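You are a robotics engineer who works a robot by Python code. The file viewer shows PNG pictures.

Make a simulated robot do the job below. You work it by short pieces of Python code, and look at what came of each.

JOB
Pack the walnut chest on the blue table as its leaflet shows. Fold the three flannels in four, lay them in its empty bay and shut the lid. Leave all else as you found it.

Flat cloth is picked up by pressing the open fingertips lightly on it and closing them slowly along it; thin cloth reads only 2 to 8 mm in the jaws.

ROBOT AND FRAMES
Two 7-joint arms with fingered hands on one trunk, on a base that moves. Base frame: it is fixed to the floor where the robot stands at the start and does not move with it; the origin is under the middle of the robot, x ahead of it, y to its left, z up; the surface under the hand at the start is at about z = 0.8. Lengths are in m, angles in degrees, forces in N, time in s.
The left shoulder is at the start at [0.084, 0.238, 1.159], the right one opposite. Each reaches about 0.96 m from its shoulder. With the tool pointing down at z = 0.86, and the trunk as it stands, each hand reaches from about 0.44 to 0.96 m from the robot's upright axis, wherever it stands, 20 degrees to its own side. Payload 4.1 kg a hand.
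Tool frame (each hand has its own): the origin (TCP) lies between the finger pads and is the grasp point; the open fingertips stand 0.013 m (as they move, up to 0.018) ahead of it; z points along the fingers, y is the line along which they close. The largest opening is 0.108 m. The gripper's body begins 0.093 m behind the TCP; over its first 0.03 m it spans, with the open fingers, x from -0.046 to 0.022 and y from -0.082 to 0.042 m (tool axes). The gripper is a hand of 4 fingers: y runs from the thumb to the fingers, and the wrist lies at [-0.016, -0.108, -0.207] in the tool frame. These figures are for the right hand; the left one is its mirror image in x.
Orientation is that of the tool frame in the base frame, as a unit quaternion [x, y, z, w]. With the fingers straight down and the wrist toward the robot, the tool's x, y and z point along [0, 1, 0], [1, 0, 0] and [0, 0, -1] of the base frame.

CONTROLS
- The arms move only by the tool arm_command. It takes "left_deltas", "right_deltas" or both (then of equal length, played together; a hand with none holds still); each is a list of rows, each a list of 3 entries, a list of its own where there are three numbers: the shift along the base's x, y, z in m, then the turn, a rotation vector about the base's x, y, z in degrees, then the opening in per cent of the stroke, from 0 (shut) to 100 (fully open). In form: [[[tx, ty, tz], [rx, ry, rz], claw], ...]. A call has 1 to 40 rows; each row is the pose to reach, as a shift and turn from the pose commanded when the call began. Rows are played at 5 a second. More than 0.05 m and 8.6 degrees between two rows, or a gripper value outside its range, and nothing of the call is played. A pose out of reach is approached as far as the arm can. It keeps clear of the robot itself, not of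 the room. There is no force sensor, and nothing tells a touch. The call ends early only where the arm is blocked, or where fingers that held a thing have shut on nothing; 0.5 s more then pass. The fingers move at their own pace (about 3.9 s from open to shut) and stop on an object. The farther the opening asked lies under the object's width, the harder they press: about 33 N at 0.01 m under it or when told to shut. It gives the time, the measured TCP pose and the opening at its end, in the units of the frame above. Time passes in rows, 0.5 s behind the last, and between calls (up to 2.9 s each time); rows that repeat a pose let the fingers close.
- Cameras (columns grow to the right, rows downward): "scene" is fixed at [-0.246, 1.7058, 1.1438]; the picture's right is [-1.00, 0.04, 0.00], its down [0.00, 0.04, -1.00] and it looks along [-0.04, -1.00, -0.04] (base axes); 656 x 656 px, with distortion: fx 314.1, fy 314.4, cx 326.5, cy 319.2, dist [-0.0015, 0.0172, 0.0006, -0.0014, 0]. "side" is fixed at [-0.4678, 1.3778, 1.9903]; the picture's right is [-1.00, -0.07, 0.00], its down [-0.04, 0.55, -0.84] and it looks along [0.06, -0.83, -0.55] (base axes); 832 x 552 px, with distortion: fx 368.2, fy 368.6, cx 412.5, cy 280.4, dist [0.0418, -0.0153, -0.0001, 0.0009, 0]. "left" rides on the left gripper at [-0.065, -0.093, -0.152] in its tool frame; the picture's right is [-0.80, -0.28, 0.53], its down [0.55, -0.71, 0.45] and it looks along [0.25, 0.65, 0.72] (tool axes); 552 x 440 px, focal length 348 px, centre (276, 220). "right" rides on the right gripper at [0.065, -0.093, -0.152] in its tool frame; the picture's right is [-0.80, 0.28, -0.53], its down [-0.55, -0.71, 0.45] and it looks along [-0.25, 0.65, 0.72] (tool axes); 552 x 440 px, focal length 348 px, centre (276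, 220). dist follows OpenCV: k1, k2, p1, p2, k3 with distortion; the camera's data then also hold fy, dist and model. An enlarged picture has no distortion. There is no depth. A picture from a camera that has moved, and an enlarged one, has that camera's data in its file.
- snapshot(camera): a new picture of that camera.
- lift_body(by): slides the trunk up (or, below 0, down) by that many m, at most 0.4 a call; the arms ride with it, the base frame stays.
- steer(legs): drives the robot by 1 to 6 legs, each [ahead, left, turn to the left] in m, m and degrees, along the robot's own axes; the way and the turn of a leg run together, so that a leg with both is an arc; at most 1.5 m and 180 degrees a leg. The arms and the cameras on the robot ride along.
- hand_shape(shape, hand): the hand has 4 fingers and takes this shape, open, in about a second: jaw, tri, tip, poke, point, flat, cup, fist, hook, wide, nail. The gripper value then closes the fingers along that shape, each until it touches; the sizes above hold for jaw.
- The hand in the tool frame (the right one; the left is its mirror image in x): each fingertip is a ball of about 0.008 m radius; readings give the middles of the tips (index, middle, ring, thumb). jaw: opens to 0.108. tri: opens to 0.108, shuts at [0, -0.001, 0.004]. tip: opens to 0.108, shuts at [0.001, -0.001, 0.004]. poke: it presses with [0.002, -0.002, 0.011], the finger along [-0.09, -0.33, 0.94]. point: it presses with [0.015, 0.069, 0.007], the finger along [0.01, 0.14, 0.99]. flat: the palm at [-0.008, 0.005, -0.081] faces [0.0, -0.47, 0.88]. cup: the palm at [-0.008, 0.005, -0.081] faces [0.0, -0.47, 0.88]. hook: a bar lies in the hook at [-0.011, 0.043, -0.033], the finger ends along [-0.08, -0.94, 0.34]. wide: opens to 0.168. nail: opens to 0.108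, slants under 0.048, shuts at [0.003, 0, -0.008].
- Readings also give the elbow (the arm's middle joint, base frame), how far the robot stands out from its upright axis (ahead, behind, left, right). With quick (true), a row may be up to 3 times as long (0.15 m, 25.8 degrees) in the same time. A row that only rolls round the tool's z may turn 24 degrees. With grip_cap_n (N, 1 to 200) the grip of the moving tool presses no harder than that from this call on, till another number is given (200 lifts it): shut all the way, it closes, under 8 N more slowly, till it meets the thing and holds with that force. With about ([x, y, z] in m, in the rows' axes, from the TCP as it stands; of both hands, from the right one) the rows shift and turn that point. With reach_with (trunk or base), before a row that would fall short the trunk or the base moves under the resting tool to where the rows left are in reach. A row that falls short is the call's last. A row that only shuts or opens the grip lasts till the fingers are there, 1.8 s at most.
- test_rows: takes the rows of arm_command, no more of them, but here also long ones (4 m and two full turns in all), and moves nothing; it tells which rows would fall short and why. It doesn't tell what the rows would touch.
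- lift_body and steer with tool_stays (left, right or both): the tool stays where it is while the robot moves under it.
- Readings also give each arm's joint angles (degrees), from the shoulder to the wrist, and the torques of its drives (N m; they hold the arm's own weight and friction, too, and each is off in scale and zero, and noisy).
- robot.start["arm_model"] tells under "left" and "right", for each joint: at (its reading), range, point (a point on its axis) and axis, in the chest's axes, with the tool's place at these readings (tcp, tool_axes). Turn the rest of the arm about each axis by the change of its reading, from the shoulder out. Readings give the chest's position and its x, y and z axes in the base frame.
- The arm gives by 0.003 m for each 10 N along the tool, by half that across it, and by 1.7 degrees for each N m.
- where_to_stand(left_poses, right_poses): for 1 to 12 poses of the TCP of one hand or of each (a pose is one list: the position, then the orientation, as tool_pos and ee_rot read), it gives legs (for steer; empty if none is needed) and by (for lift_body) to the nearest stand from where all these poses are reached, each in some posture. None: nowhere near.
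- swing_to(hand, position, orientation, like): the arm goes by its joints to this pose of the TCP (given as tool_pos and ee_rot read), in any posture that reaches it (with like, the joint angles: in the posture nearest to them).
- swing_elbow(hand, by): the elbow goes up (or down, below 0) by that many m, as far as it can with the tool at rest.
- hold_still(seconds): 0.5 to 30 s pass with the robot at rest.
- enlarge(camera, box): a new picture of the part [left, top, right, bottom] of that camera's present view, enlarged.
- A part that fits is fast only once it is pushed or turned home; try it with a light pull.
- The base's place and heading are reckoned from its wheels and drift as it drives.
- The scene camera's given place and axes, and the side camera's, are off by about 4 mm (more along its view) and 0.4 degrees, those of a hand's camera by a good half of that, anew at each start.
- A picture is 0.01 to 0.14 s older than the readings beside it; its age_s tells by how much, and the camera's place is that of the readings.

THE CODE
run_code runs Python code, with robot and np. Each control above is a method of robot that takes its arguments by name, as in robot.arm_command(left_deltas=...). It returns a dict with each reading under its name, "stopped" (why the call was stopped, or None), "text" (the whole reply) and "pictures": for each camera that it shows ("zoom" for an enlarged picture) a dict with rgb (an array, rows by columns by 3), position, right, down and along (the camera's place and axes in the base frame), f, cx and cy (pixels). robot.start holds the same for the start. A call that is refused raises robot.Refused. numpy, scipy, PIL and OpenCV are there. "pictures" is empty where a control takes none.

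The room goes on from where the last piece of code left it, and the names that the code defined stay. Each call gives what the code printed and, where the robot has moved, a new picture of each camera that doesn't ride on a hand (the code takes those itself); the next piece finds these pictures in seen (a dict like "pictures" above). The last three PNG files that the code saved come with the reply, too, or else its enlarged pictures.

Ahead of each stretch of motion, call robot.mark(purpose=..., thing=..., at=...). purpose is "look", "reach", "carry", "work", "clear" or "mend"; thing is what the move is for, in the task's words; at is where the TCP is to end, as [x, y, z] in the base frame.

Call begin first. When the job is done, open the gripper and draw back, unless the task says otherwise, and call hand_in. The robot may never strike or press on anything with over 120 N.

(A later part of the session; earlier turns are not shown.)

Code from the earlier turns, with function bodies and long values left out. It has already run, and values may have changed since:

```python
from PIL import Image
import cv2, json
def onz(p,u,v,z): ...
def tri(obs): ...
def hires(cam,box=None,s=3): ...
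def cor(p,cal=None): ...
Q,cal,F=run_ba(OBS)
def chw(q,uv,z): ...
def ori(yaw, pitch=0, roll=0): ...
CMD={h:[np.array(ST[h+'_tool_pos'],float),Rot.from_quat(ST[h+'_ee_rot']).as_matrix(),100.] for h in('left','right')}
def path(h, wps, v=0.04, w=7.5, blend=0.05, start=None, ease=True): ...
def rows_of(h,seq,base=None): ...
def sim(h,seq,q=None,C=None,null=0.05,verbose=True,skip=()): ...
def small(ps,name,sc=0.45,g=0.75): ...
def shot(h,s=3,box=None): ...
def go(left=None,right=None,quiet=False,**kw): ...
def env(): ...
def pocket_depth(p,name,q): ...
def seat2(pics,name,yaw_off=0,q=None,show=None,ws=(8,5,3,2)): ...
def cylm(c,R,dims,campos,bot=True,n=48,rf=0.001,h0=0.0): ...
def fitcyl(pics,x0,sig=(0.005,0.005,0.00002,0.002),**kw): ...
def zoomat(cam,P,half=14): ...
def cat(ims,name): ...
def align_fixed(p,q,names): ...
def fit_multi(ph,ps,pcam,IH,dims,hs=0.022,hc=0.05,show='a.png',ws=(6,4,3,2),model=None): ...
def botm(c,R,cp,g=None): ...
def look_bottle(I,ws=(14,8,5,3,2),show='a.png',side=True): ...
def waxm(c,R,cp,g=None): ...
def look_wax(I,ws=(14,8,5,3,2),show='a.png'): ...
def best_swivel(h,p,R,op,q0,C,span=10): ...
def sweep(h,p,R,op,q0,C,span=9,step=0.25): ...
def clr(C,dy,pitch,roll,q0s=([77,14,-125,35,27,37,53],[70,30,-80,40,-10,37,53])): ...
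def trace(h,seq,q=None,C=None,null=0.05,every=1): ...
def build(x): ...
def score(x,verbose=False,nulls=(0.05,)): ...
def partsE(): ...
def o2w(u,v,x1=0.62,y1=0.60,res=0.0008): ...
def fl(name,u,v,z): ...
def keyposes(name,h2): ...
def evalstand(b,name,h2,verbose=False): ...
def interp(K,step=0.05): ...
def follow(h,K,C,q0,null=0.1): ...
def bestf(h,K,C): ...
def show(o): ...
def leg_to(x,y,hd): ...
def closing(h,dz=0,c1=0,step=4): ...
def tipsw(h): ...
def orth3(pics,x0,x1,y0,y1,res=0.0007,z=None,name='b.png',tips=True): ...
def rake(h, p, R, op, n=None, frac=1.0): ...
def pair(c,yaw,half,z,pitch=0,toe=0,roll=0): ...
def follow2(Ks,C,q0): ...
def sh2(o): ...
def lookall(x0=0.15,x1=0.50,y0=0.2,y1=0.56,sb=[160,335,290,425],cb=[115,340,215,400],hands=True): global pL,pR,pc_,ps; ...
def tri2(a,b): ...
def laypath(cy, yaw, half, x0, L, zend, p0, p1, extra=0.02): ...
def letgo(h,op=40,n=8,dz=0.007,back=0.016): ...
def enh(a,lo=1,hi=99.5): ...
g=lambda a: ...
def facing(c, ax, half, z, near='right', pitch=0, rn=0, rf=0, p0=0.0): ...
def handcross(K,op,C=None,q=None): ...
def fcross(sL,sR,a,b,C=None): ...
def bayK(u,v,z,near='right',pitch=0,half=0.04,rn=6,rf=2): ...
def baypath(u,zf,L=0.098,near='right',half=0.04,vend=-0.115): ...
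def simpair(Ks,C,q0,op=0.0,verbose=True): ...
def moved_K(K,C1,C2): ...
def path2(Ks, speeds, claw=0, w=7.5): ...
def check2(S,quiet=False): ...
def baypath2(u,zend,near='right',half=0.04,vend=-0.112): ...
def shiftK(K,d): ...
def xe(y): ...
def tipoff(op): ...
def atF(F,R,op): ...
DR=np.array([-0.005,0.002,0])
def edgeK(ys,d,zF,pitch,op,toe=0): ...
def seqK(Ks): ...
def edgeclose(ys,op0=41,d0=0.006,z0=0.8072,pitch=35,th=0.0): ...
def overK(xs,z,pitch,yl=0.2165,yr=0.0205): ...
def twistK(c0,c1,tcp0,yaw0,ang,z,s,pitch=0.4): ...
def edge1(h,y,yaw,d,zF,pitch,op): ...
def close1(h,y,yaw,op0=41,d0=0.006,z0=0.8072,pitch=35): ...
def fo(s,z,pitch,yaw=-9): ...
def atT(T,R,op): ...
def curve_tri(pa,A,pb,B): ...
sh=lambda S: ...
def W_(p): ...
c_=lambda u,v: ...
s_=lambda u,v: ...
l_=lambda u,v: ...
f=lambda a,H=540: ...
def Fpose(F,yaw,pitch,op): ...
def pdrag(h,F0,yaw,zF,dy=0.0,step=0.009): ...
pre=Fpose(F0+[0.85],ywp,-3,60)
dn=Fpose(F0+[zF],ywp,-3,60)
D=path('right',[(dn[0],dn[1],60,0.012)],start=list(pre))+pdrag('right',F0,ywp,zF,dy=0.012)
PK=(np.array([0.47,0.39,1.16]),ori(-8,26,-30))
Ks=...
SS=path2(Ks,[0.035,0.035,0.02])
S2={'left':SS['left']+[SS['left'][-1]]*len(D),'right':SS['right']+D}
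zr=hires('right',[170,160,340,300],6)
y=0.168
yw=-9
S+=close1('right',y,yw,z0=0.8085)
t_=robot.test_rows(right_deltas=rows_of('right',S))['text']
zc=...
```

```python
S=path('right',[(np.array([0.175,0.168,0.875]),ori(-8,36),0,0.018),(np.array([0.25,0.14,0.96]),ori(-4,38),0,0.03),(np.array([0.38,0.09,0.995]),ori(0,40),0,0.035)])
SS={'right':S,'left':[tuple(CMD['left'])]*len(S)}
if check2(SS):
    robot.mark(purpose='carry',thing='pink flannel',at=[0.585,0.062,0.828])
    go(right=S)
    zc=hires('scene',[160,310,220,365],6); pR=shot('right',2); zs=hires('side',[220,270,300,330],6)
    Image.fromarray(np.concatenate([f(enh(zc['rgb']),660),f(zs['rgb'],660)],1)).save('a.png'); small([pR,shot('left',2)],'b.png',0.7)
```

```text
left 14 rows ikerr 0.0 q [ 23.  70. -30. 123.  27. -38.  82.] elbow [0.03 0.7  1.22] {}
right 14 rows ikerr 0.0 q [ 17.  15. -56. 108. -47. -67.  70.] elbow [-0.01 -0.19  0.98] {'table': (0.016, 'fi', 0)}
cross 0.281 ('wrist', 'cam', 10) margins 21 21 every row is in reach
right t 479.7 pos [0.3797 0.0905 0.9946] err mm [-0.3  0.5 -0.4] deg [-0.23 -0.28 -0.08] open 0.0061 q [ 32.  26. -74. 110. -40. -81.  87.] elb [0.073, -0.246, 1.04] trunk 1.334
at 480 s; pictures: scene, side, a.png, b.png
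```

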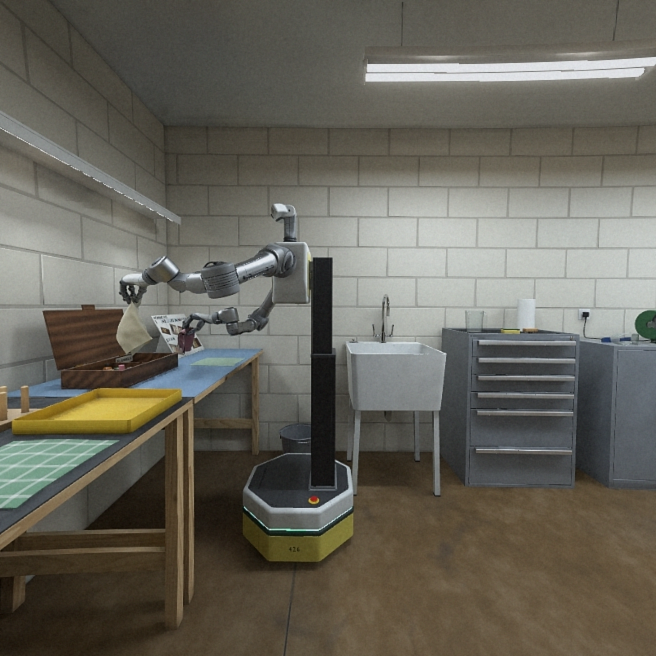

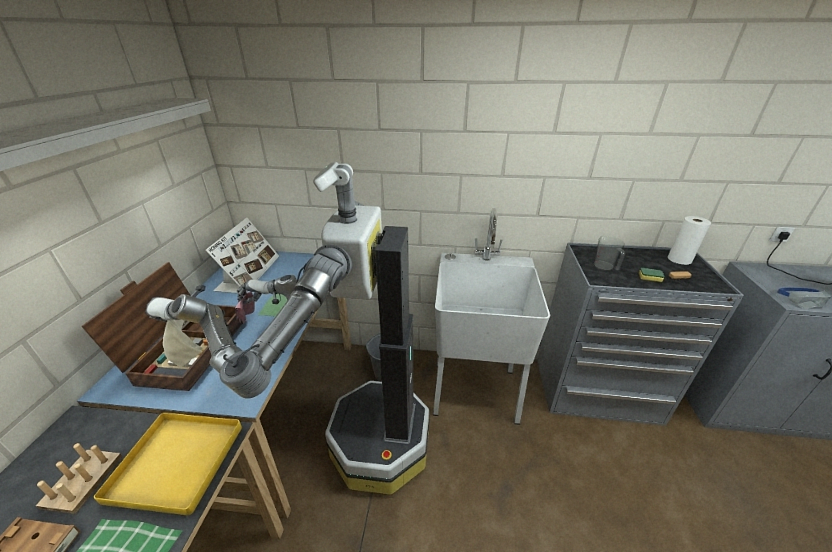

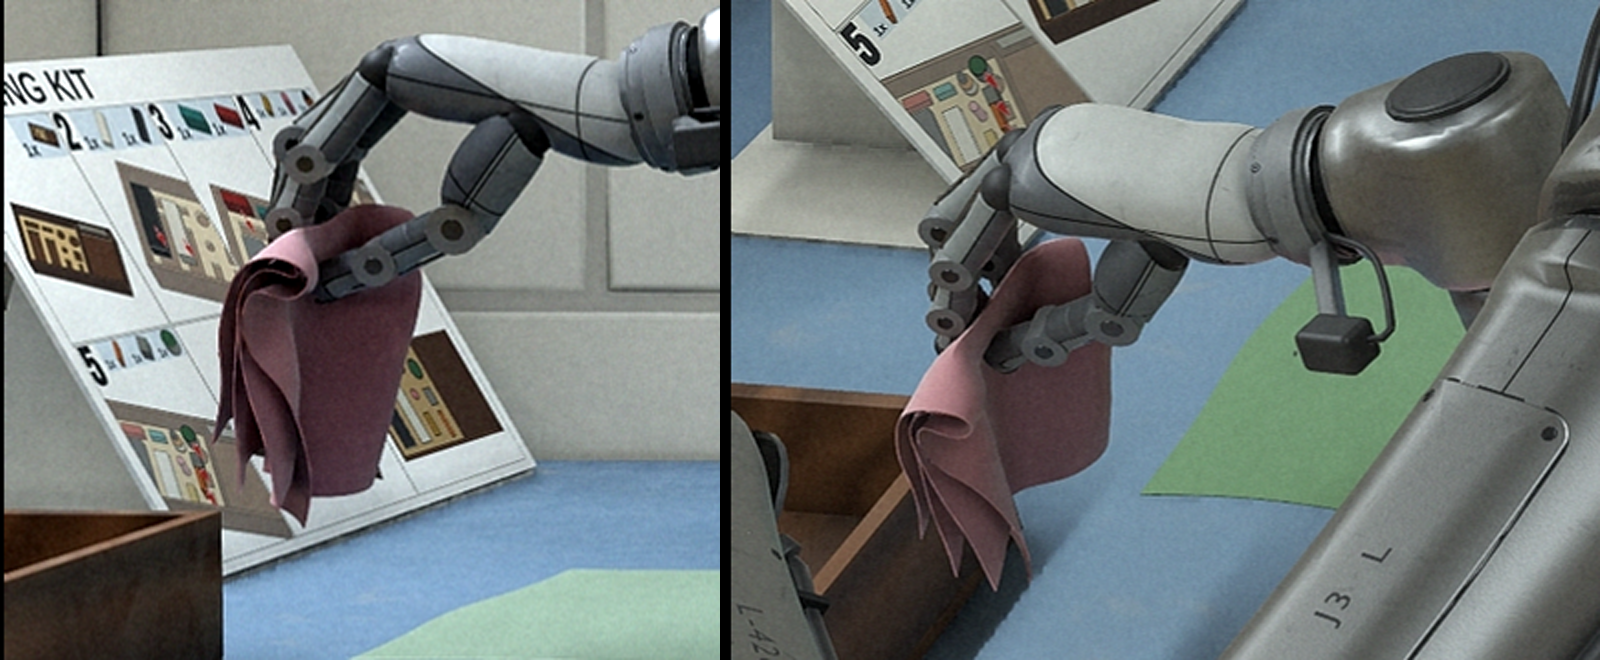

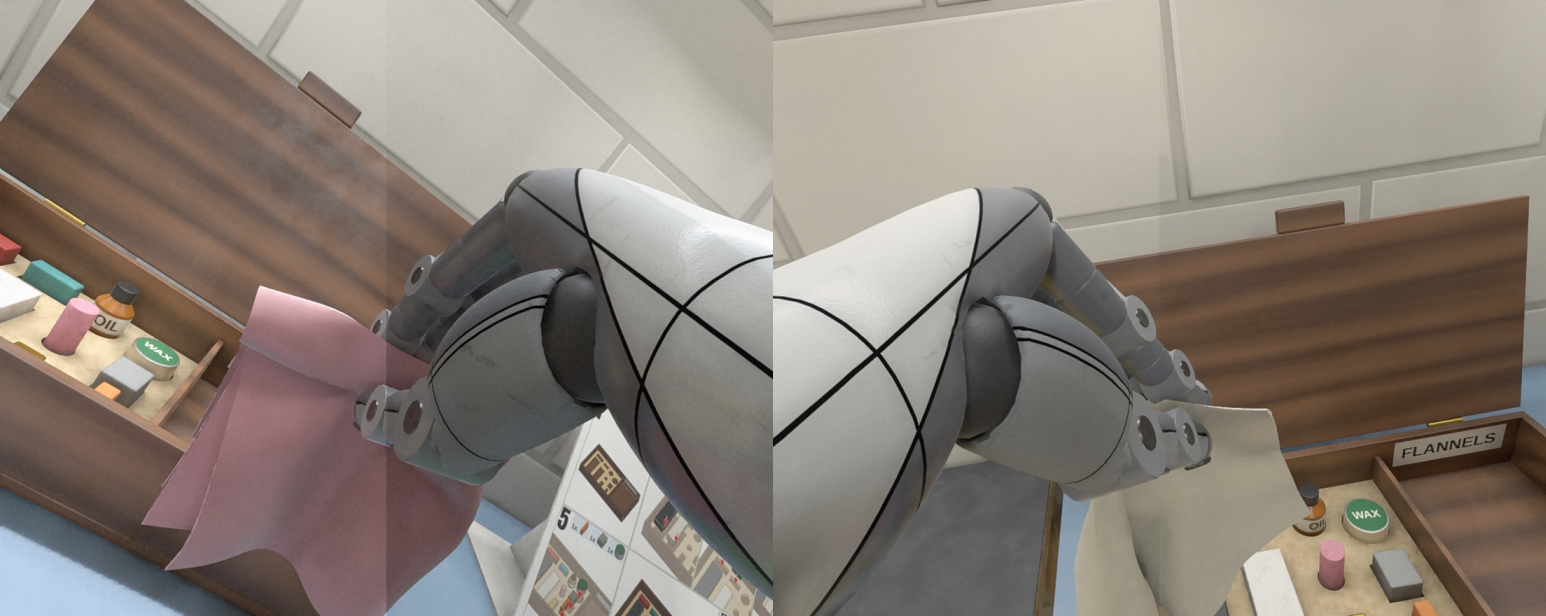

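```python
def baypt(x,v,z):  # robot frame point at world-ish x and chest coordinate v
    u=(x-DR[0]-0.6057-v*np.sin(np.radians(2.78)))/np.cos(np.radians(2.78)); return np.r_[chw(Q,np.array([u,v]),0)[0][:2],z]+DR
vb=-0.136; ywb=2
print(baypt(0.66,vb,0.9),baypt(0.575,vb,0.9))
W=[(np.array([0.52,0.066,1.0]),ori(ywb,40),0,0.035),(baypt(0.655,vb,0.965),ori(ywb,40),0,0.035),(baypt(0.670,vb,0.922),ori(ywb,40),0,0.018),(baypt(0.645,vb,0.897),ori(ywb,40),0,0.014),(baypt(0.612,vb,0.874),ori(ywb,36),0,0.014)]
S=path('right',W)
S2=path('right',[(baypt(0.588,vb,0.85),ori(ywb,29),0,0.012),(baypt(0.574,vb,0.827),ori(ywb,22),0,0.012)],start=list(S[-1]))
SS={'right':sh(S+S2),'left':[tuple(CMD['left'])]*len(S+S2)}
if check2(SS):
    go(right=S)
    zc=hires('scene',[130,320,200,375],6); zs=hires('side',[170,280,260,345],6); pR=shot('right',2); pL=shot('left',2)
    Image.fromarray(np.concatenate([f(enh(zc['rgb']),560),f(zs['rgb'],560)],1)).save('a.png'); small([pR,pL],'b.png',0.7)
```

```text
[0.66       0.06066025 0.9       ] [0.575     0.0647877 0.9      ]
left 26 rows ikerr 0.0 q [ 22.  70. -30. 123.  27. -38.  82.] elbow [0.03 0.7  1.22] {}
right 26 rows ikerr 0.0 q [ 42.  12. -62.  53. -20. -38.  85.] elbow [ 0.14 -0.15  1.06] {'front': (0.012, 'th3', 25), 'rightw': (0.03, 'wrist', 12), 'table': (0.013, 'th', 25)}
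cross 0.267 ('th', 'cam', 6) margins 21 33 every row is in reach
right t 484.4 pos [0.6115 0.0635 0.8733] err mm [-0.5  0.5 -0.7] deg [-0.06 -0.33  0.02] open 0.0051 q [ 46.  15. -70.  50. -40. -39. 112.] elb [0.154, -0.163, 1.084] trunk 1.335
at 487 s; pictures: scene, side, a.png, b.png
```

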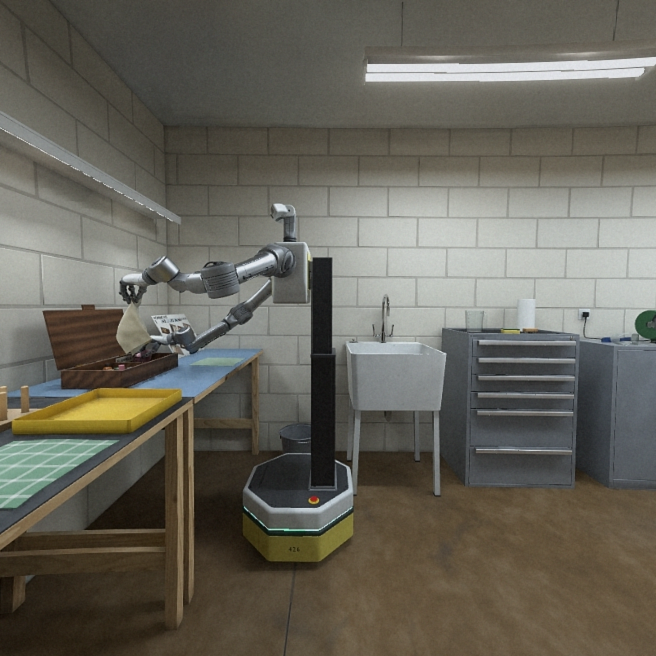

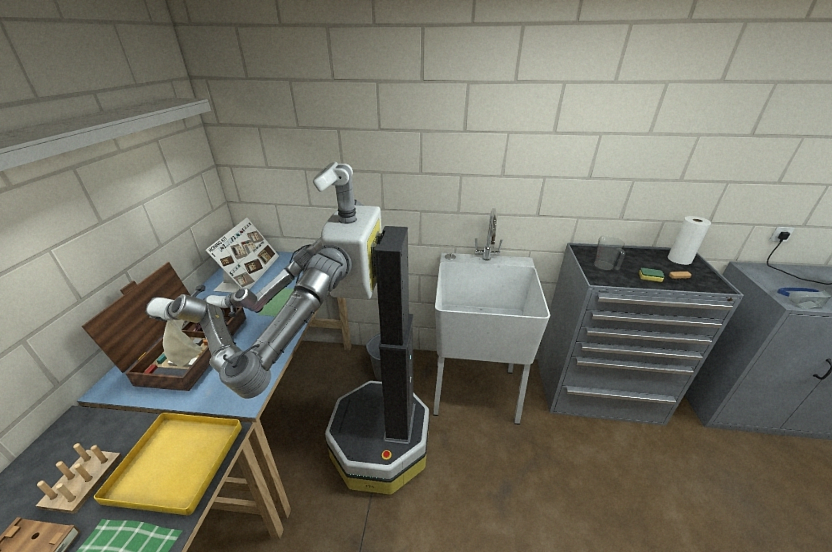

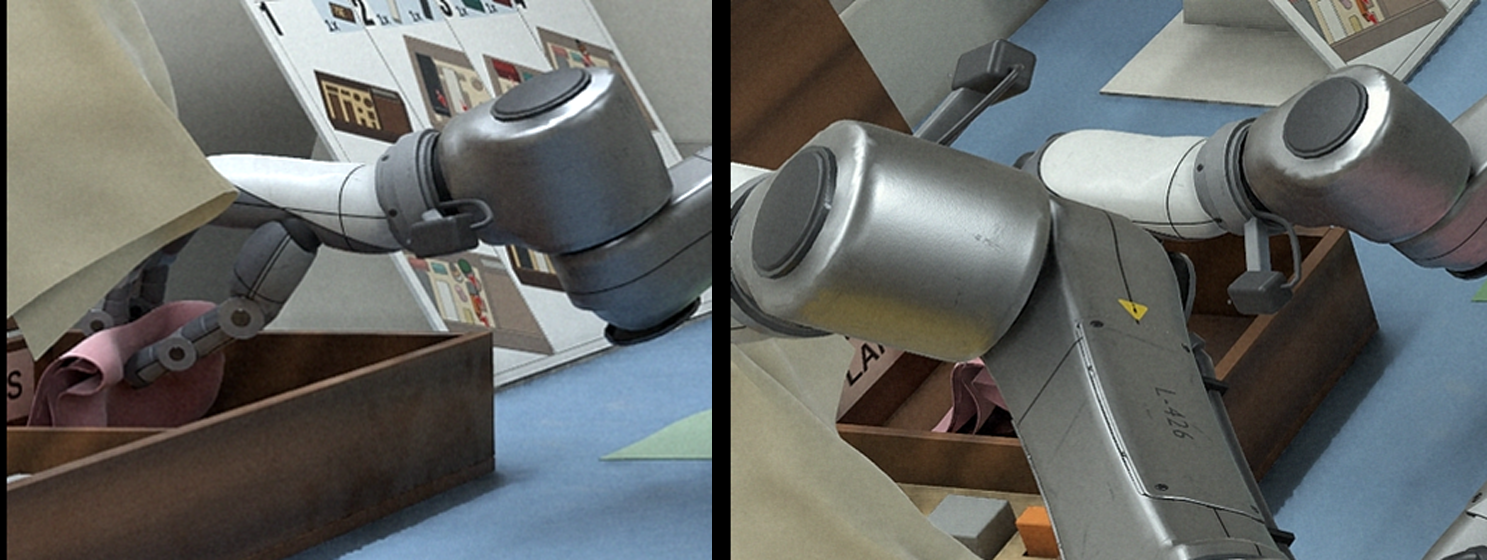

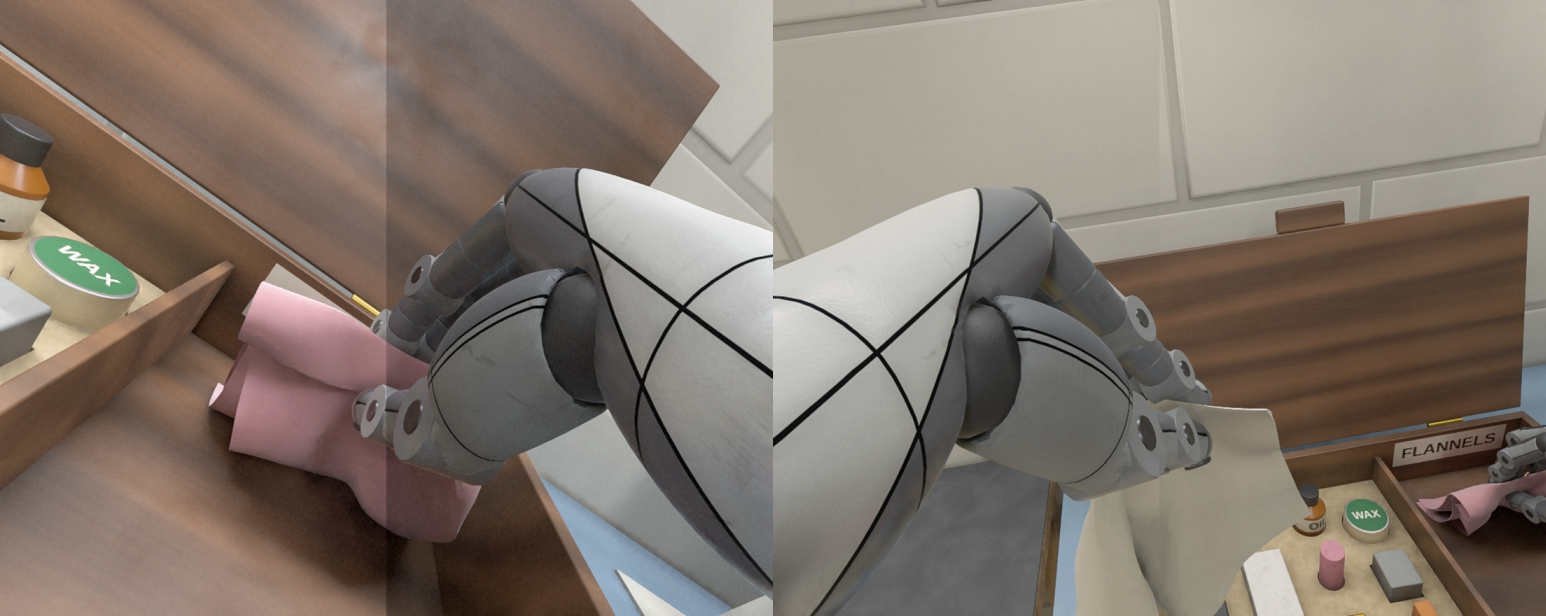

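```python
zl=hires('left',[440,295,552,400],6); zr=hires('right',[130,190,360,400],4)
Image.fromarray(np.concatenate([f(enh(zl['rgb']),800),f(enh(zr['rgb']),800)],1)).save('a.png')
```

```text
at 487 s; pictures: a.png
```

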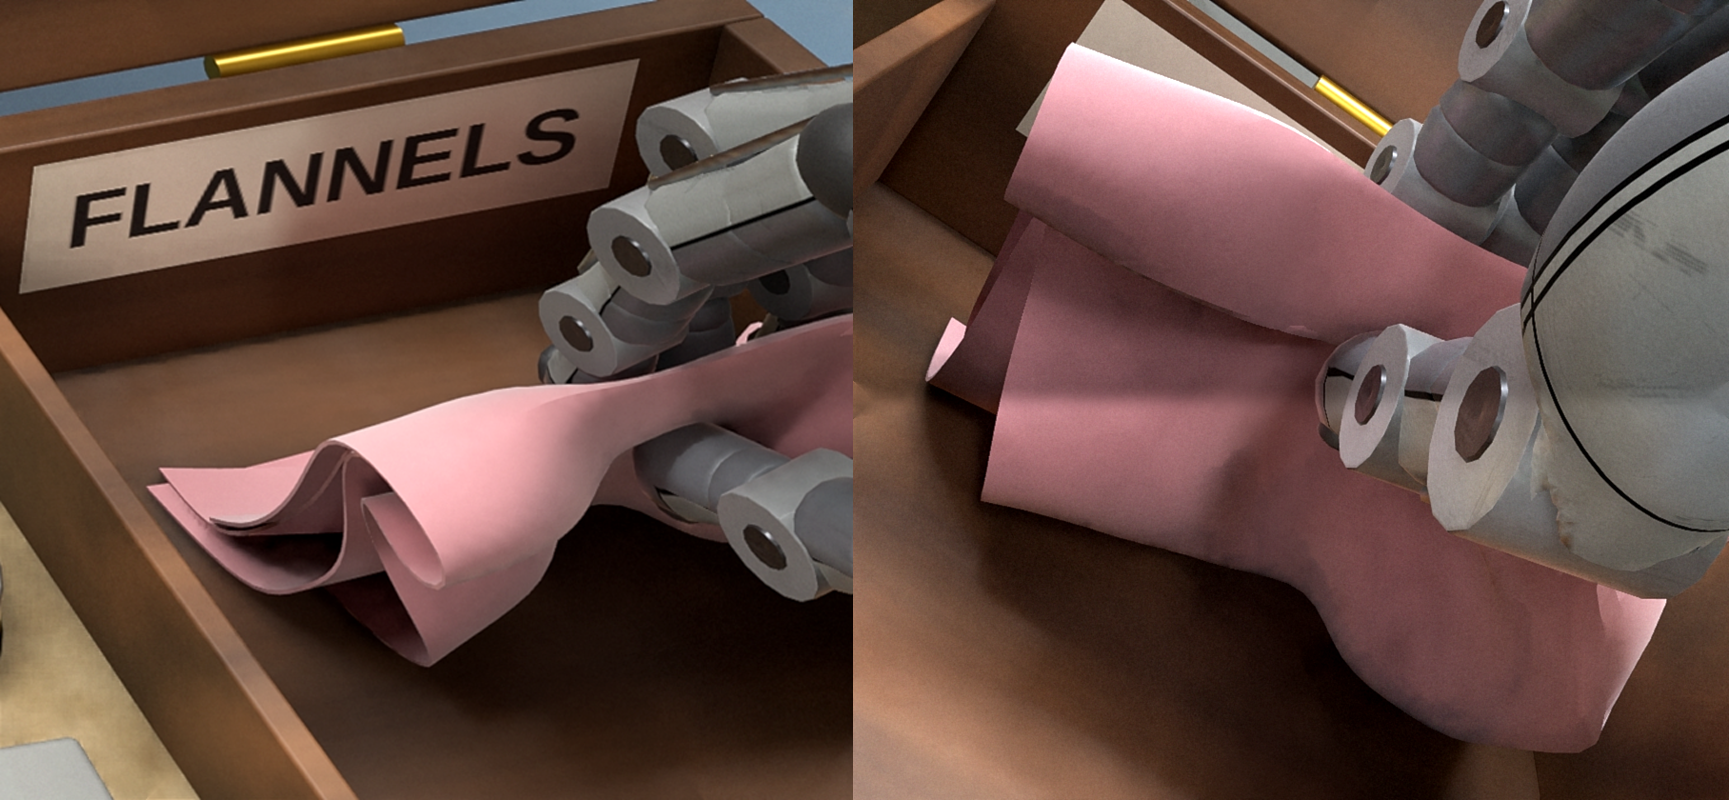

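```python
k=zl['rgb'].shape[0]/800
for uv in [(160,468),(148,487),(330,590),(430,665)]: print(onz(cor(zl),uv[0]*k,uv[1]*k,0.812))
w0=int(zl['rgb'].shape[1]*800/zl['rgb'].shape[0]); k2=zr['rgb'].shape[0]/800
print(tri([(cor(zl),430*k,665*k),(cor(zr),(983-w0)*k2,501*k2)]),tri([(cor(zl),335*k,440*k),(cor(zr),(1072-w0)*k2,43*k2)]),tri([(cor(zl),443*k,585*k),(cor(zr),(1005-w0)*k2,199*k2)]))
```

```text
[0.67571165 0.11259429 0.812     ]
[0.6720713  0.11764116 0.812     ]
[0.64164421 0.10019073 0.812     ]
[0.62267023 0.09397078 0.812     ]
(array([0.61914721, 0.0977756 , 0.81659205]), [0.0007, 0.0007]) (array([0.62000836, 0.12544266, 0.88269584]), [0.0002, 0.0002]) (array([0.59837108, 0.12027871, 0.86878871]), [0.0009, 0.0009])
at 487 s; pictures: none, as the robot has not moved
```

```python
S2=path('right',[(baypt(0.578,vb,0.856),ori(ywb,26),0,0.013),(baypt(0.560,vb,0.836),ori(ywb,13),0,0.012),(baypt(0.562,vb,0.826),ori(ywb,10),0,0.01)])
p0=S2[-1][0]; O=[]
for k in range(1,9):
    s=k/8; O.append((p0+np.array([-0.005*s,0,0.001*s]),ori(ywb,10-10*min(1,1.3*s)),min(42.,42*s+3)))
U=path('right',[(O[-1][0]+[0.002,0,0.04],ori(ywb,0),44,0.014),(O[-1][0]+[-0.004,-0.005,0.10],ori(ywb,4),46,0.025)],start=list(O[-1]))
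SS={'right':sh(S2+O+U),'left':[tuple(CMD['left'])]*len(S2+O+U)}
if check2(SS):
    go(right=S2)
    robot.mark(purpose='clear',thing='pink flannel',at=[round(float(v),3) for v in U[-1][0]])
    go(right=O+U)
    zl=hires('left',[430,295,552,420],6); pR=shot('right',2)
    Image.fromarray(np.concatenate([f(enh(zl['rgb']),800),f(pR['rgb'],800)],1)).save('a.png')
```

```text
left 25 rows ikerr 0.0 q [ 22.  70. -30. 123.  27. -38.  82.] elbow [0.03 0.7  1.22] {}
right 25 rows ikerr 0.0 q [ 55.  23. -68.  77.  22. -62.  69.] elbow [ 0.19 -0.2   1.15] {'front': (0.015, 'th3', 16), 'table': (0.014, 'th', 11)}
cross 0.251 ('fi', 'cam', 24) margins 21 37 every row is in reach
right t 489.1 pos [0.5616 0.066  0.8256] err mm [-0.4  0.6 -0.4] deg [ 0.05 -0.15  0.28] open 0.0057 q [ 49.  17. -73.  62.   6. -47.  79.] elb [0.168, -0.17, 1.101] trunk 1.334
right t 493.5 pos [0.5529 0.0613 0.9266] err mm [-0.1  0.9 -0.4] deg [ 0.01 -0.13  0.19] open 0.0488 q [ 56.  24. -69.  79.  22. -62.  71.] elb [0.194, -0.209, 1.1519] trunk 1.335
at 494 s; pictures: scene, side, a.png
```

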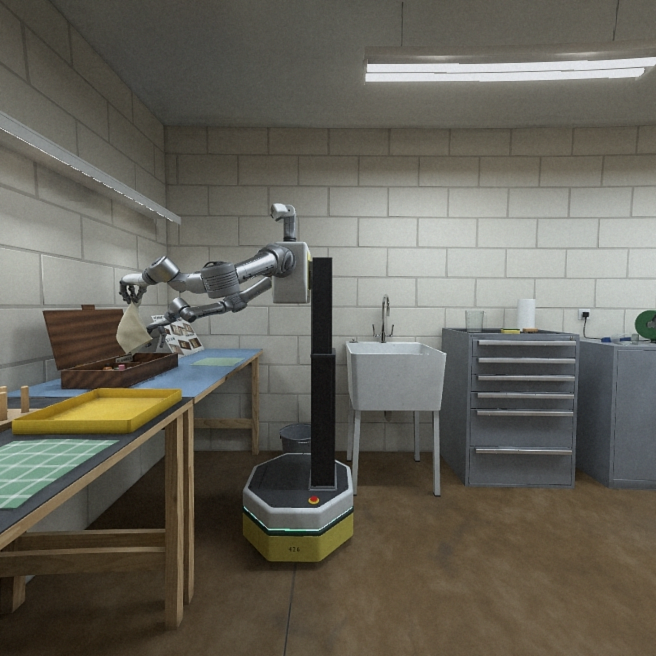

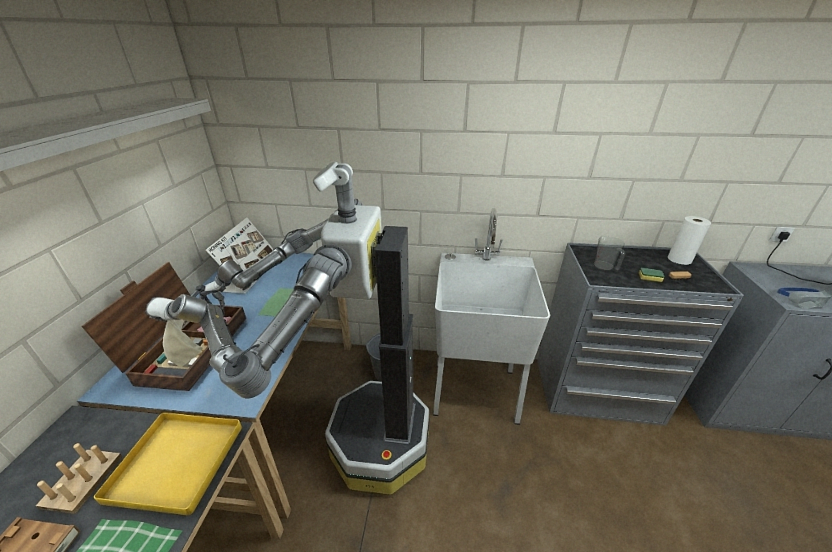

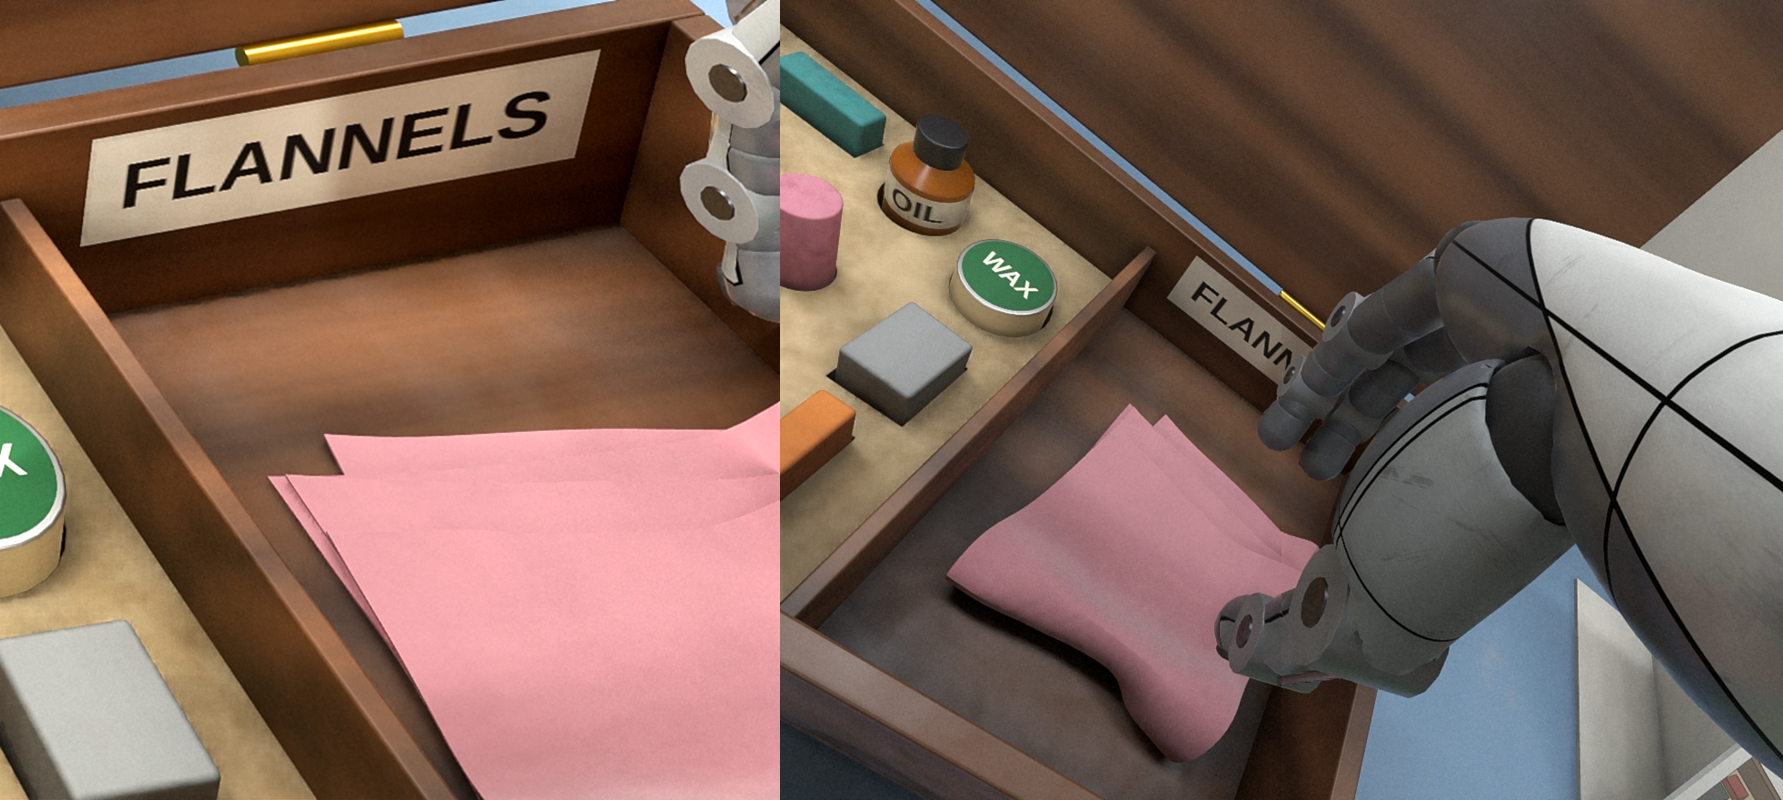

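```python
LH=(np.array([0.385,0.20,1.19]),ori(-8,26,-30))
RP=(np.array([0.388,0.055,1.09]),ori(0,0,80))
Ks=[{'left':(np.array([0.45,0.34,1.175]),LH[1]),'right':(np.array([0.48,0.01,0.99]),ori(0,4,30)),'claw':{'left':0,'right':44}},
    {'left':LH,'right':(RP[0]+[0,-0.035,-0.01],ori(0,0,72)),'claw':{'left':0,'right':40}},
    {'left':LH,'right':RP,'claw':{'left':0,'right':40}}]
SS=path2(Ks,[0.03,0.03,0.02]); print(len(SS['left'])); check2(SS)
G=path('right',[(RP[0]+[0,0.095,0.015],RP[1],40,0.02)],start=list(SS['right'][-1]))
check2({'left':SS['left']+[SS['left'][-1]]*len(G),'right':SS['right']+G})
```

```text
14
left 14 rows ikerr 0.0 q [ 37.  48. -45. 141.   9. -76.  93.] elbow [0.13 0.6  1.14] {}
right 14 rows ikerr 0.0 q [ 22.  43. -41. 117.  48. -17.  84.] elbow [ 0.01 -0.36  1.08] {}
cross 0.153 ('fi', 'fi', 13) margins 3 26 every row is in reach
left 21 rows ikerr 0.0 q [ 37.  48. -45. 141.   9. -76.  93.] elbow [0.13 0.6  1.14] {}
right 21 rows ikerr 0.0 q [ 23.  27. -40. 116.  34. -30.  88.] elbow [ 0.03 -0.26  1.02] {}
cross 0.079 ('fm', 'fi', 20) margins 3 26 every row is in reach
at 494 s; pictures: scene, side
```

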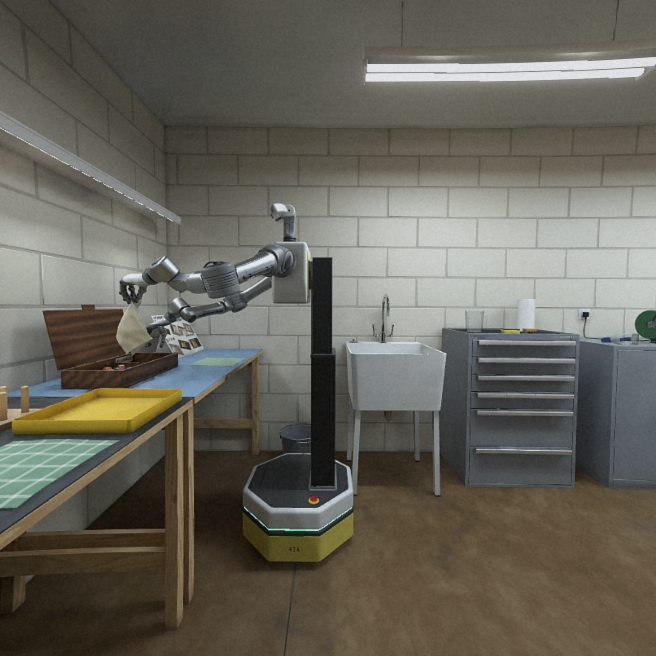

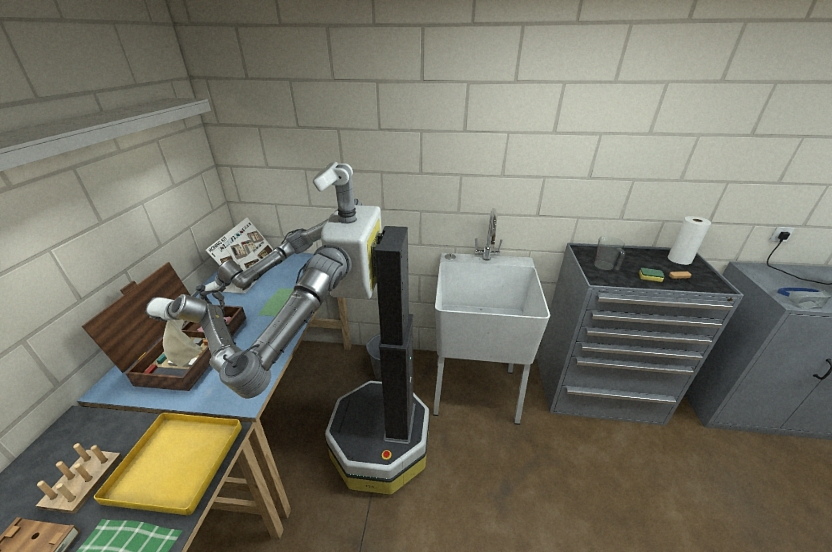

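```python
LH=(np.array([0.43,0.17,1.275]),ori(-8,26,-30))
RP=(np.array([0.433,0.03,1.17]),ori(0,0,80))
Ks=[{'left':(np.array([0.46,0.32,1.21]),LH[1]),'right':(np.array([0.50,0.0,1.02]),ori(0,4,30)),'claw':{'left':0,'right':44}},
    {'left':LH,'right':(RP[0]+[0,-0.03,-0.015],ori(0,0,72)),'claw':{'left':0,'right':40}},
    {'left':LH,'right':RP,'claw':{'left':0,'right':40}}]
SS=path2(Ks,[0.03,0.03,0.02]); print(len(SS['left']))
G=path('right',[(RP[0]+[0,0.095,0.015],RP[1],40,0.02)],start=list(SS['right'][-1]))
if check2({'left':SS['left']+[SS['left'][-1]]*len(G),'right':SS['right']+G}):
    robot.mark(purpose='mend',thing='cream flannel',at=[0.438,0.122,1.185])
    go(**SS)
    zc=hires('scene',[140,262,210,340],6); zs=hires('side',[180,225,270,310],6); pR=shot('right',2); pL=shot('left',2)
    Image.fromarray(np.concatenate([f(enh(zc['rgb']),700),f(zs['rgb'],700)],1)).save('a.png'); Image.fromarray(pR['rgb']).save('b.png'); Image.fromarray(pL['rgb']).save('c.png')
```

```text
14
left 21 rows ikerr 0.0 q [ 54.  49. -45. 134.  22. -80.  96.] elbow [0.2  0.57 1.22] {}
right 21 rows ikerr 0.0 q [ 33.  31. -36. 116.  43. -34.  91.] elbow [ 0.09 -0.29  1.07] {}
cross 0.08 ('fm', 'fi', 20) margins 9 27 every row is in reach
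left t 498.1 pos [0.43   0.1711 1.2756] err mm [-0.   1.1  0.6] deg [-0.02  0.27  0.15] open 0.0 q [ 54.  48. -44. 135.  22. -81.  95.] elb [0.197, 0.57, 1.2209] trunk 1.334
right t 498.1 pos [0.4324 0.0302 1.1694] err mm [-0.6  0.2 -0.6] deg [ 0.19 -0.31 -0.26] open 0.0445 q [ 30.  48. -36. 118.  58. -22.  84.] elb [0.049, -0.376, 1.123] trunk 1.334
at 500 s; pictures: scene, side, a.png, b.png, c.png
```

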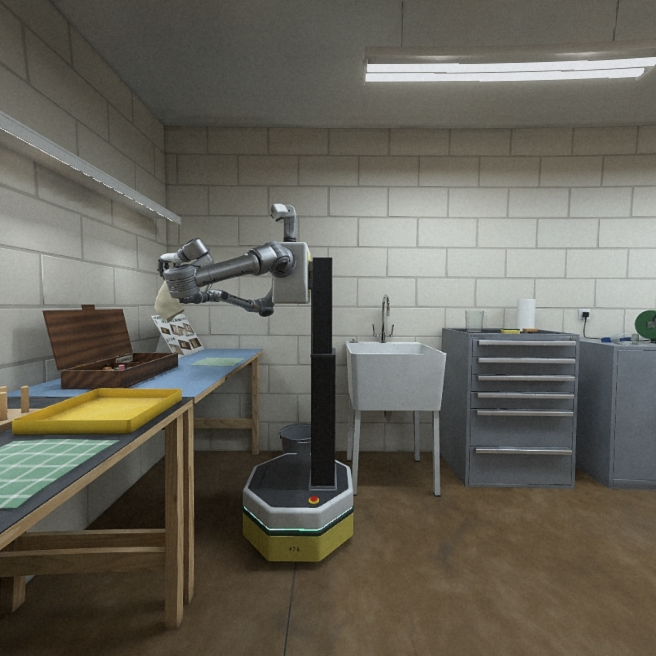

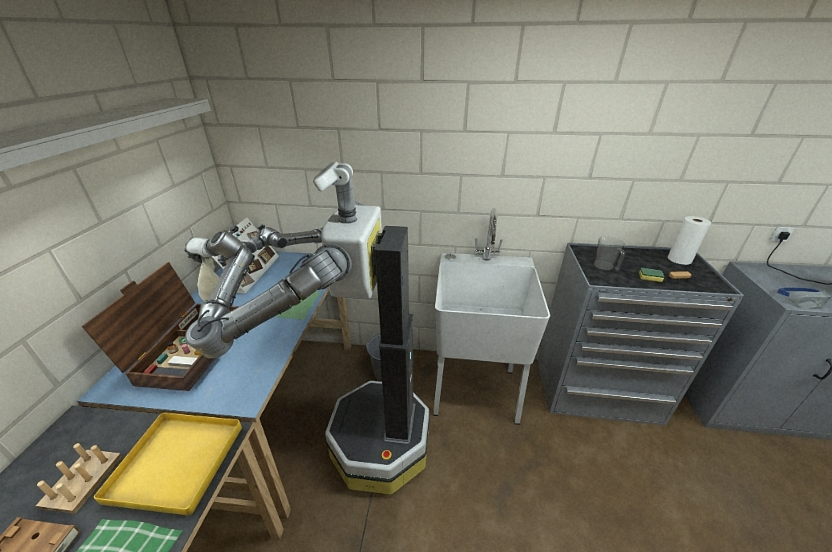

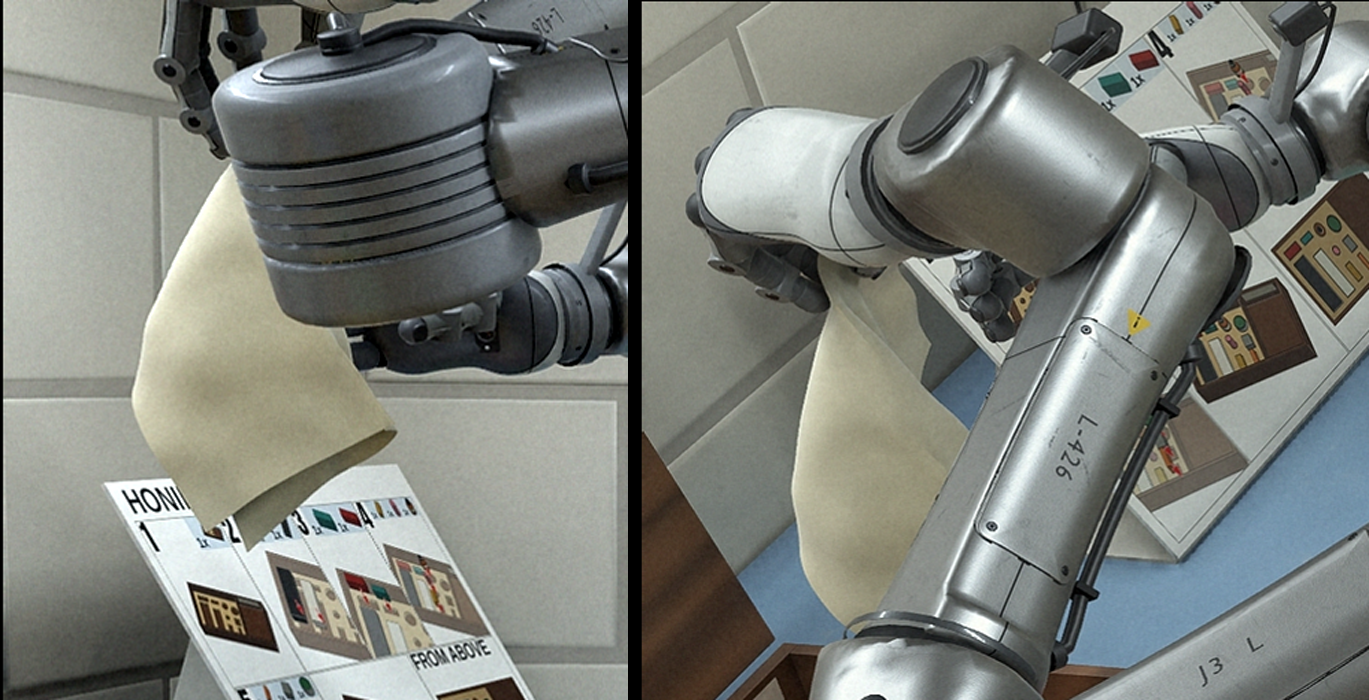

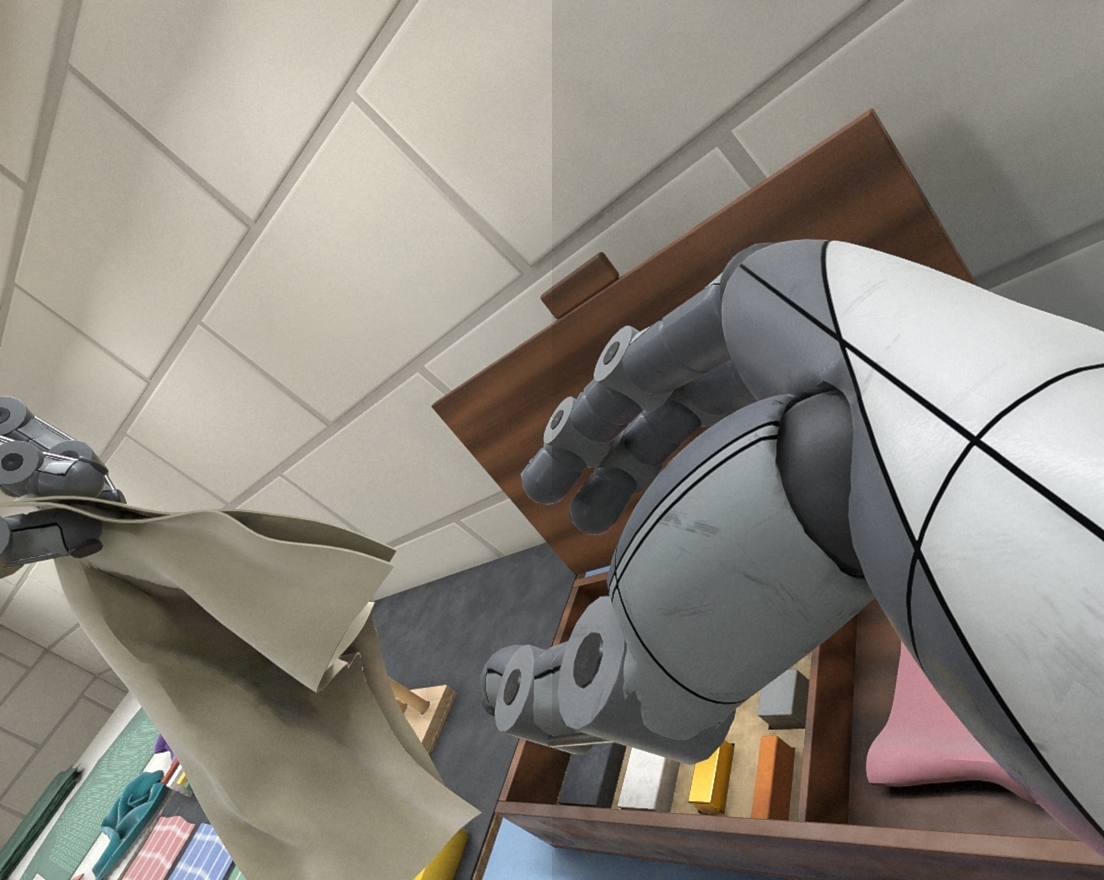

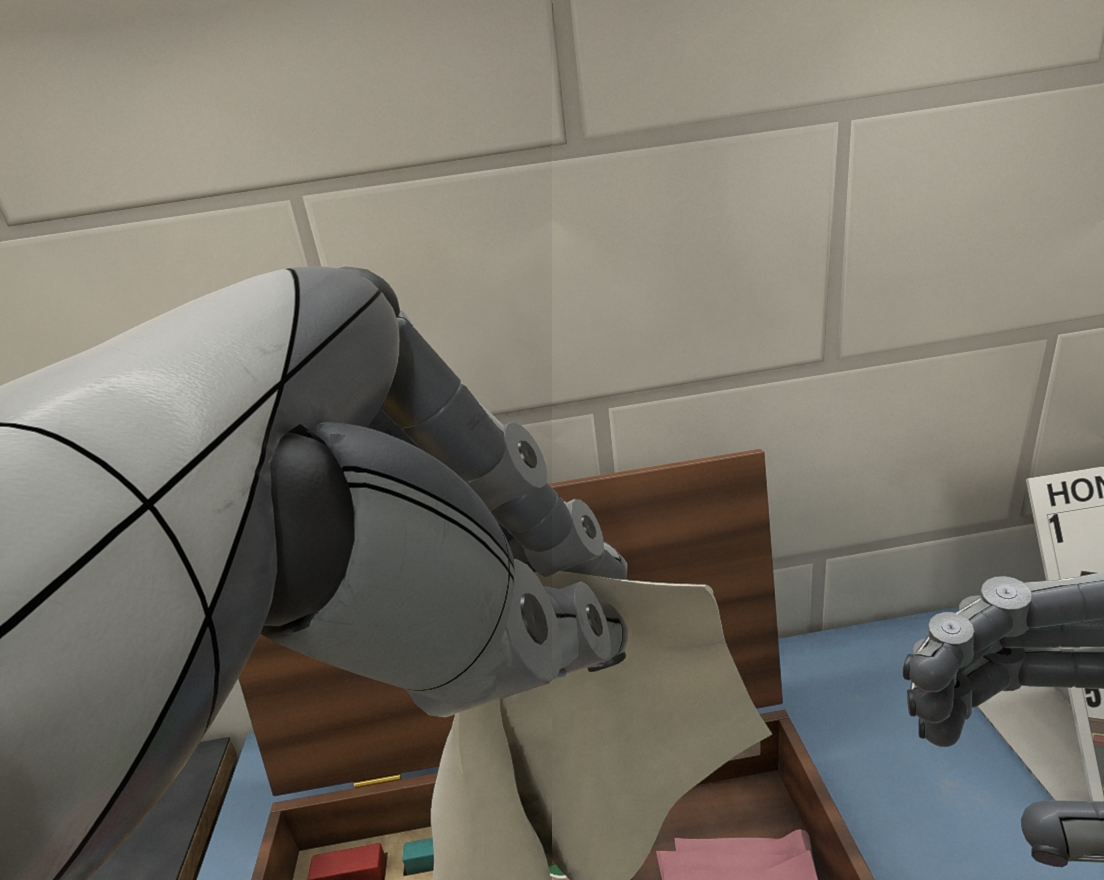

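```python
zr=hires('right',[0,220,260,440],4); zl=hires('left',[270,270,410,440],5)
Image.fromarray(enh(zr['rgb'])).save('a.png'); Image.fromarray(enh(zl['rgb'])).save('b.png')
print('C2',tri([(cor(pR),390,568),(cor(pL),771,733)]))
print('C1',tri([(cor(pR),395,549),(cor(pL),760,752)]))
print('C1b',tri([(cor(pR),395,549),(cor(pL),771,733)]))
```

```text
C2 (array([0.44731355, 0.10551603, 1.18164185]), [0.0003, 0.0003])
C1 (array([0.45085838, 0.10884059, 1.17863294]), [0.0059, 0.0059])
C1b (array([0.451048  , 0.1042889 , 1.18189559]), [0.0028, 0.0028])
at 500 s; pictures: a.png, b.png
```

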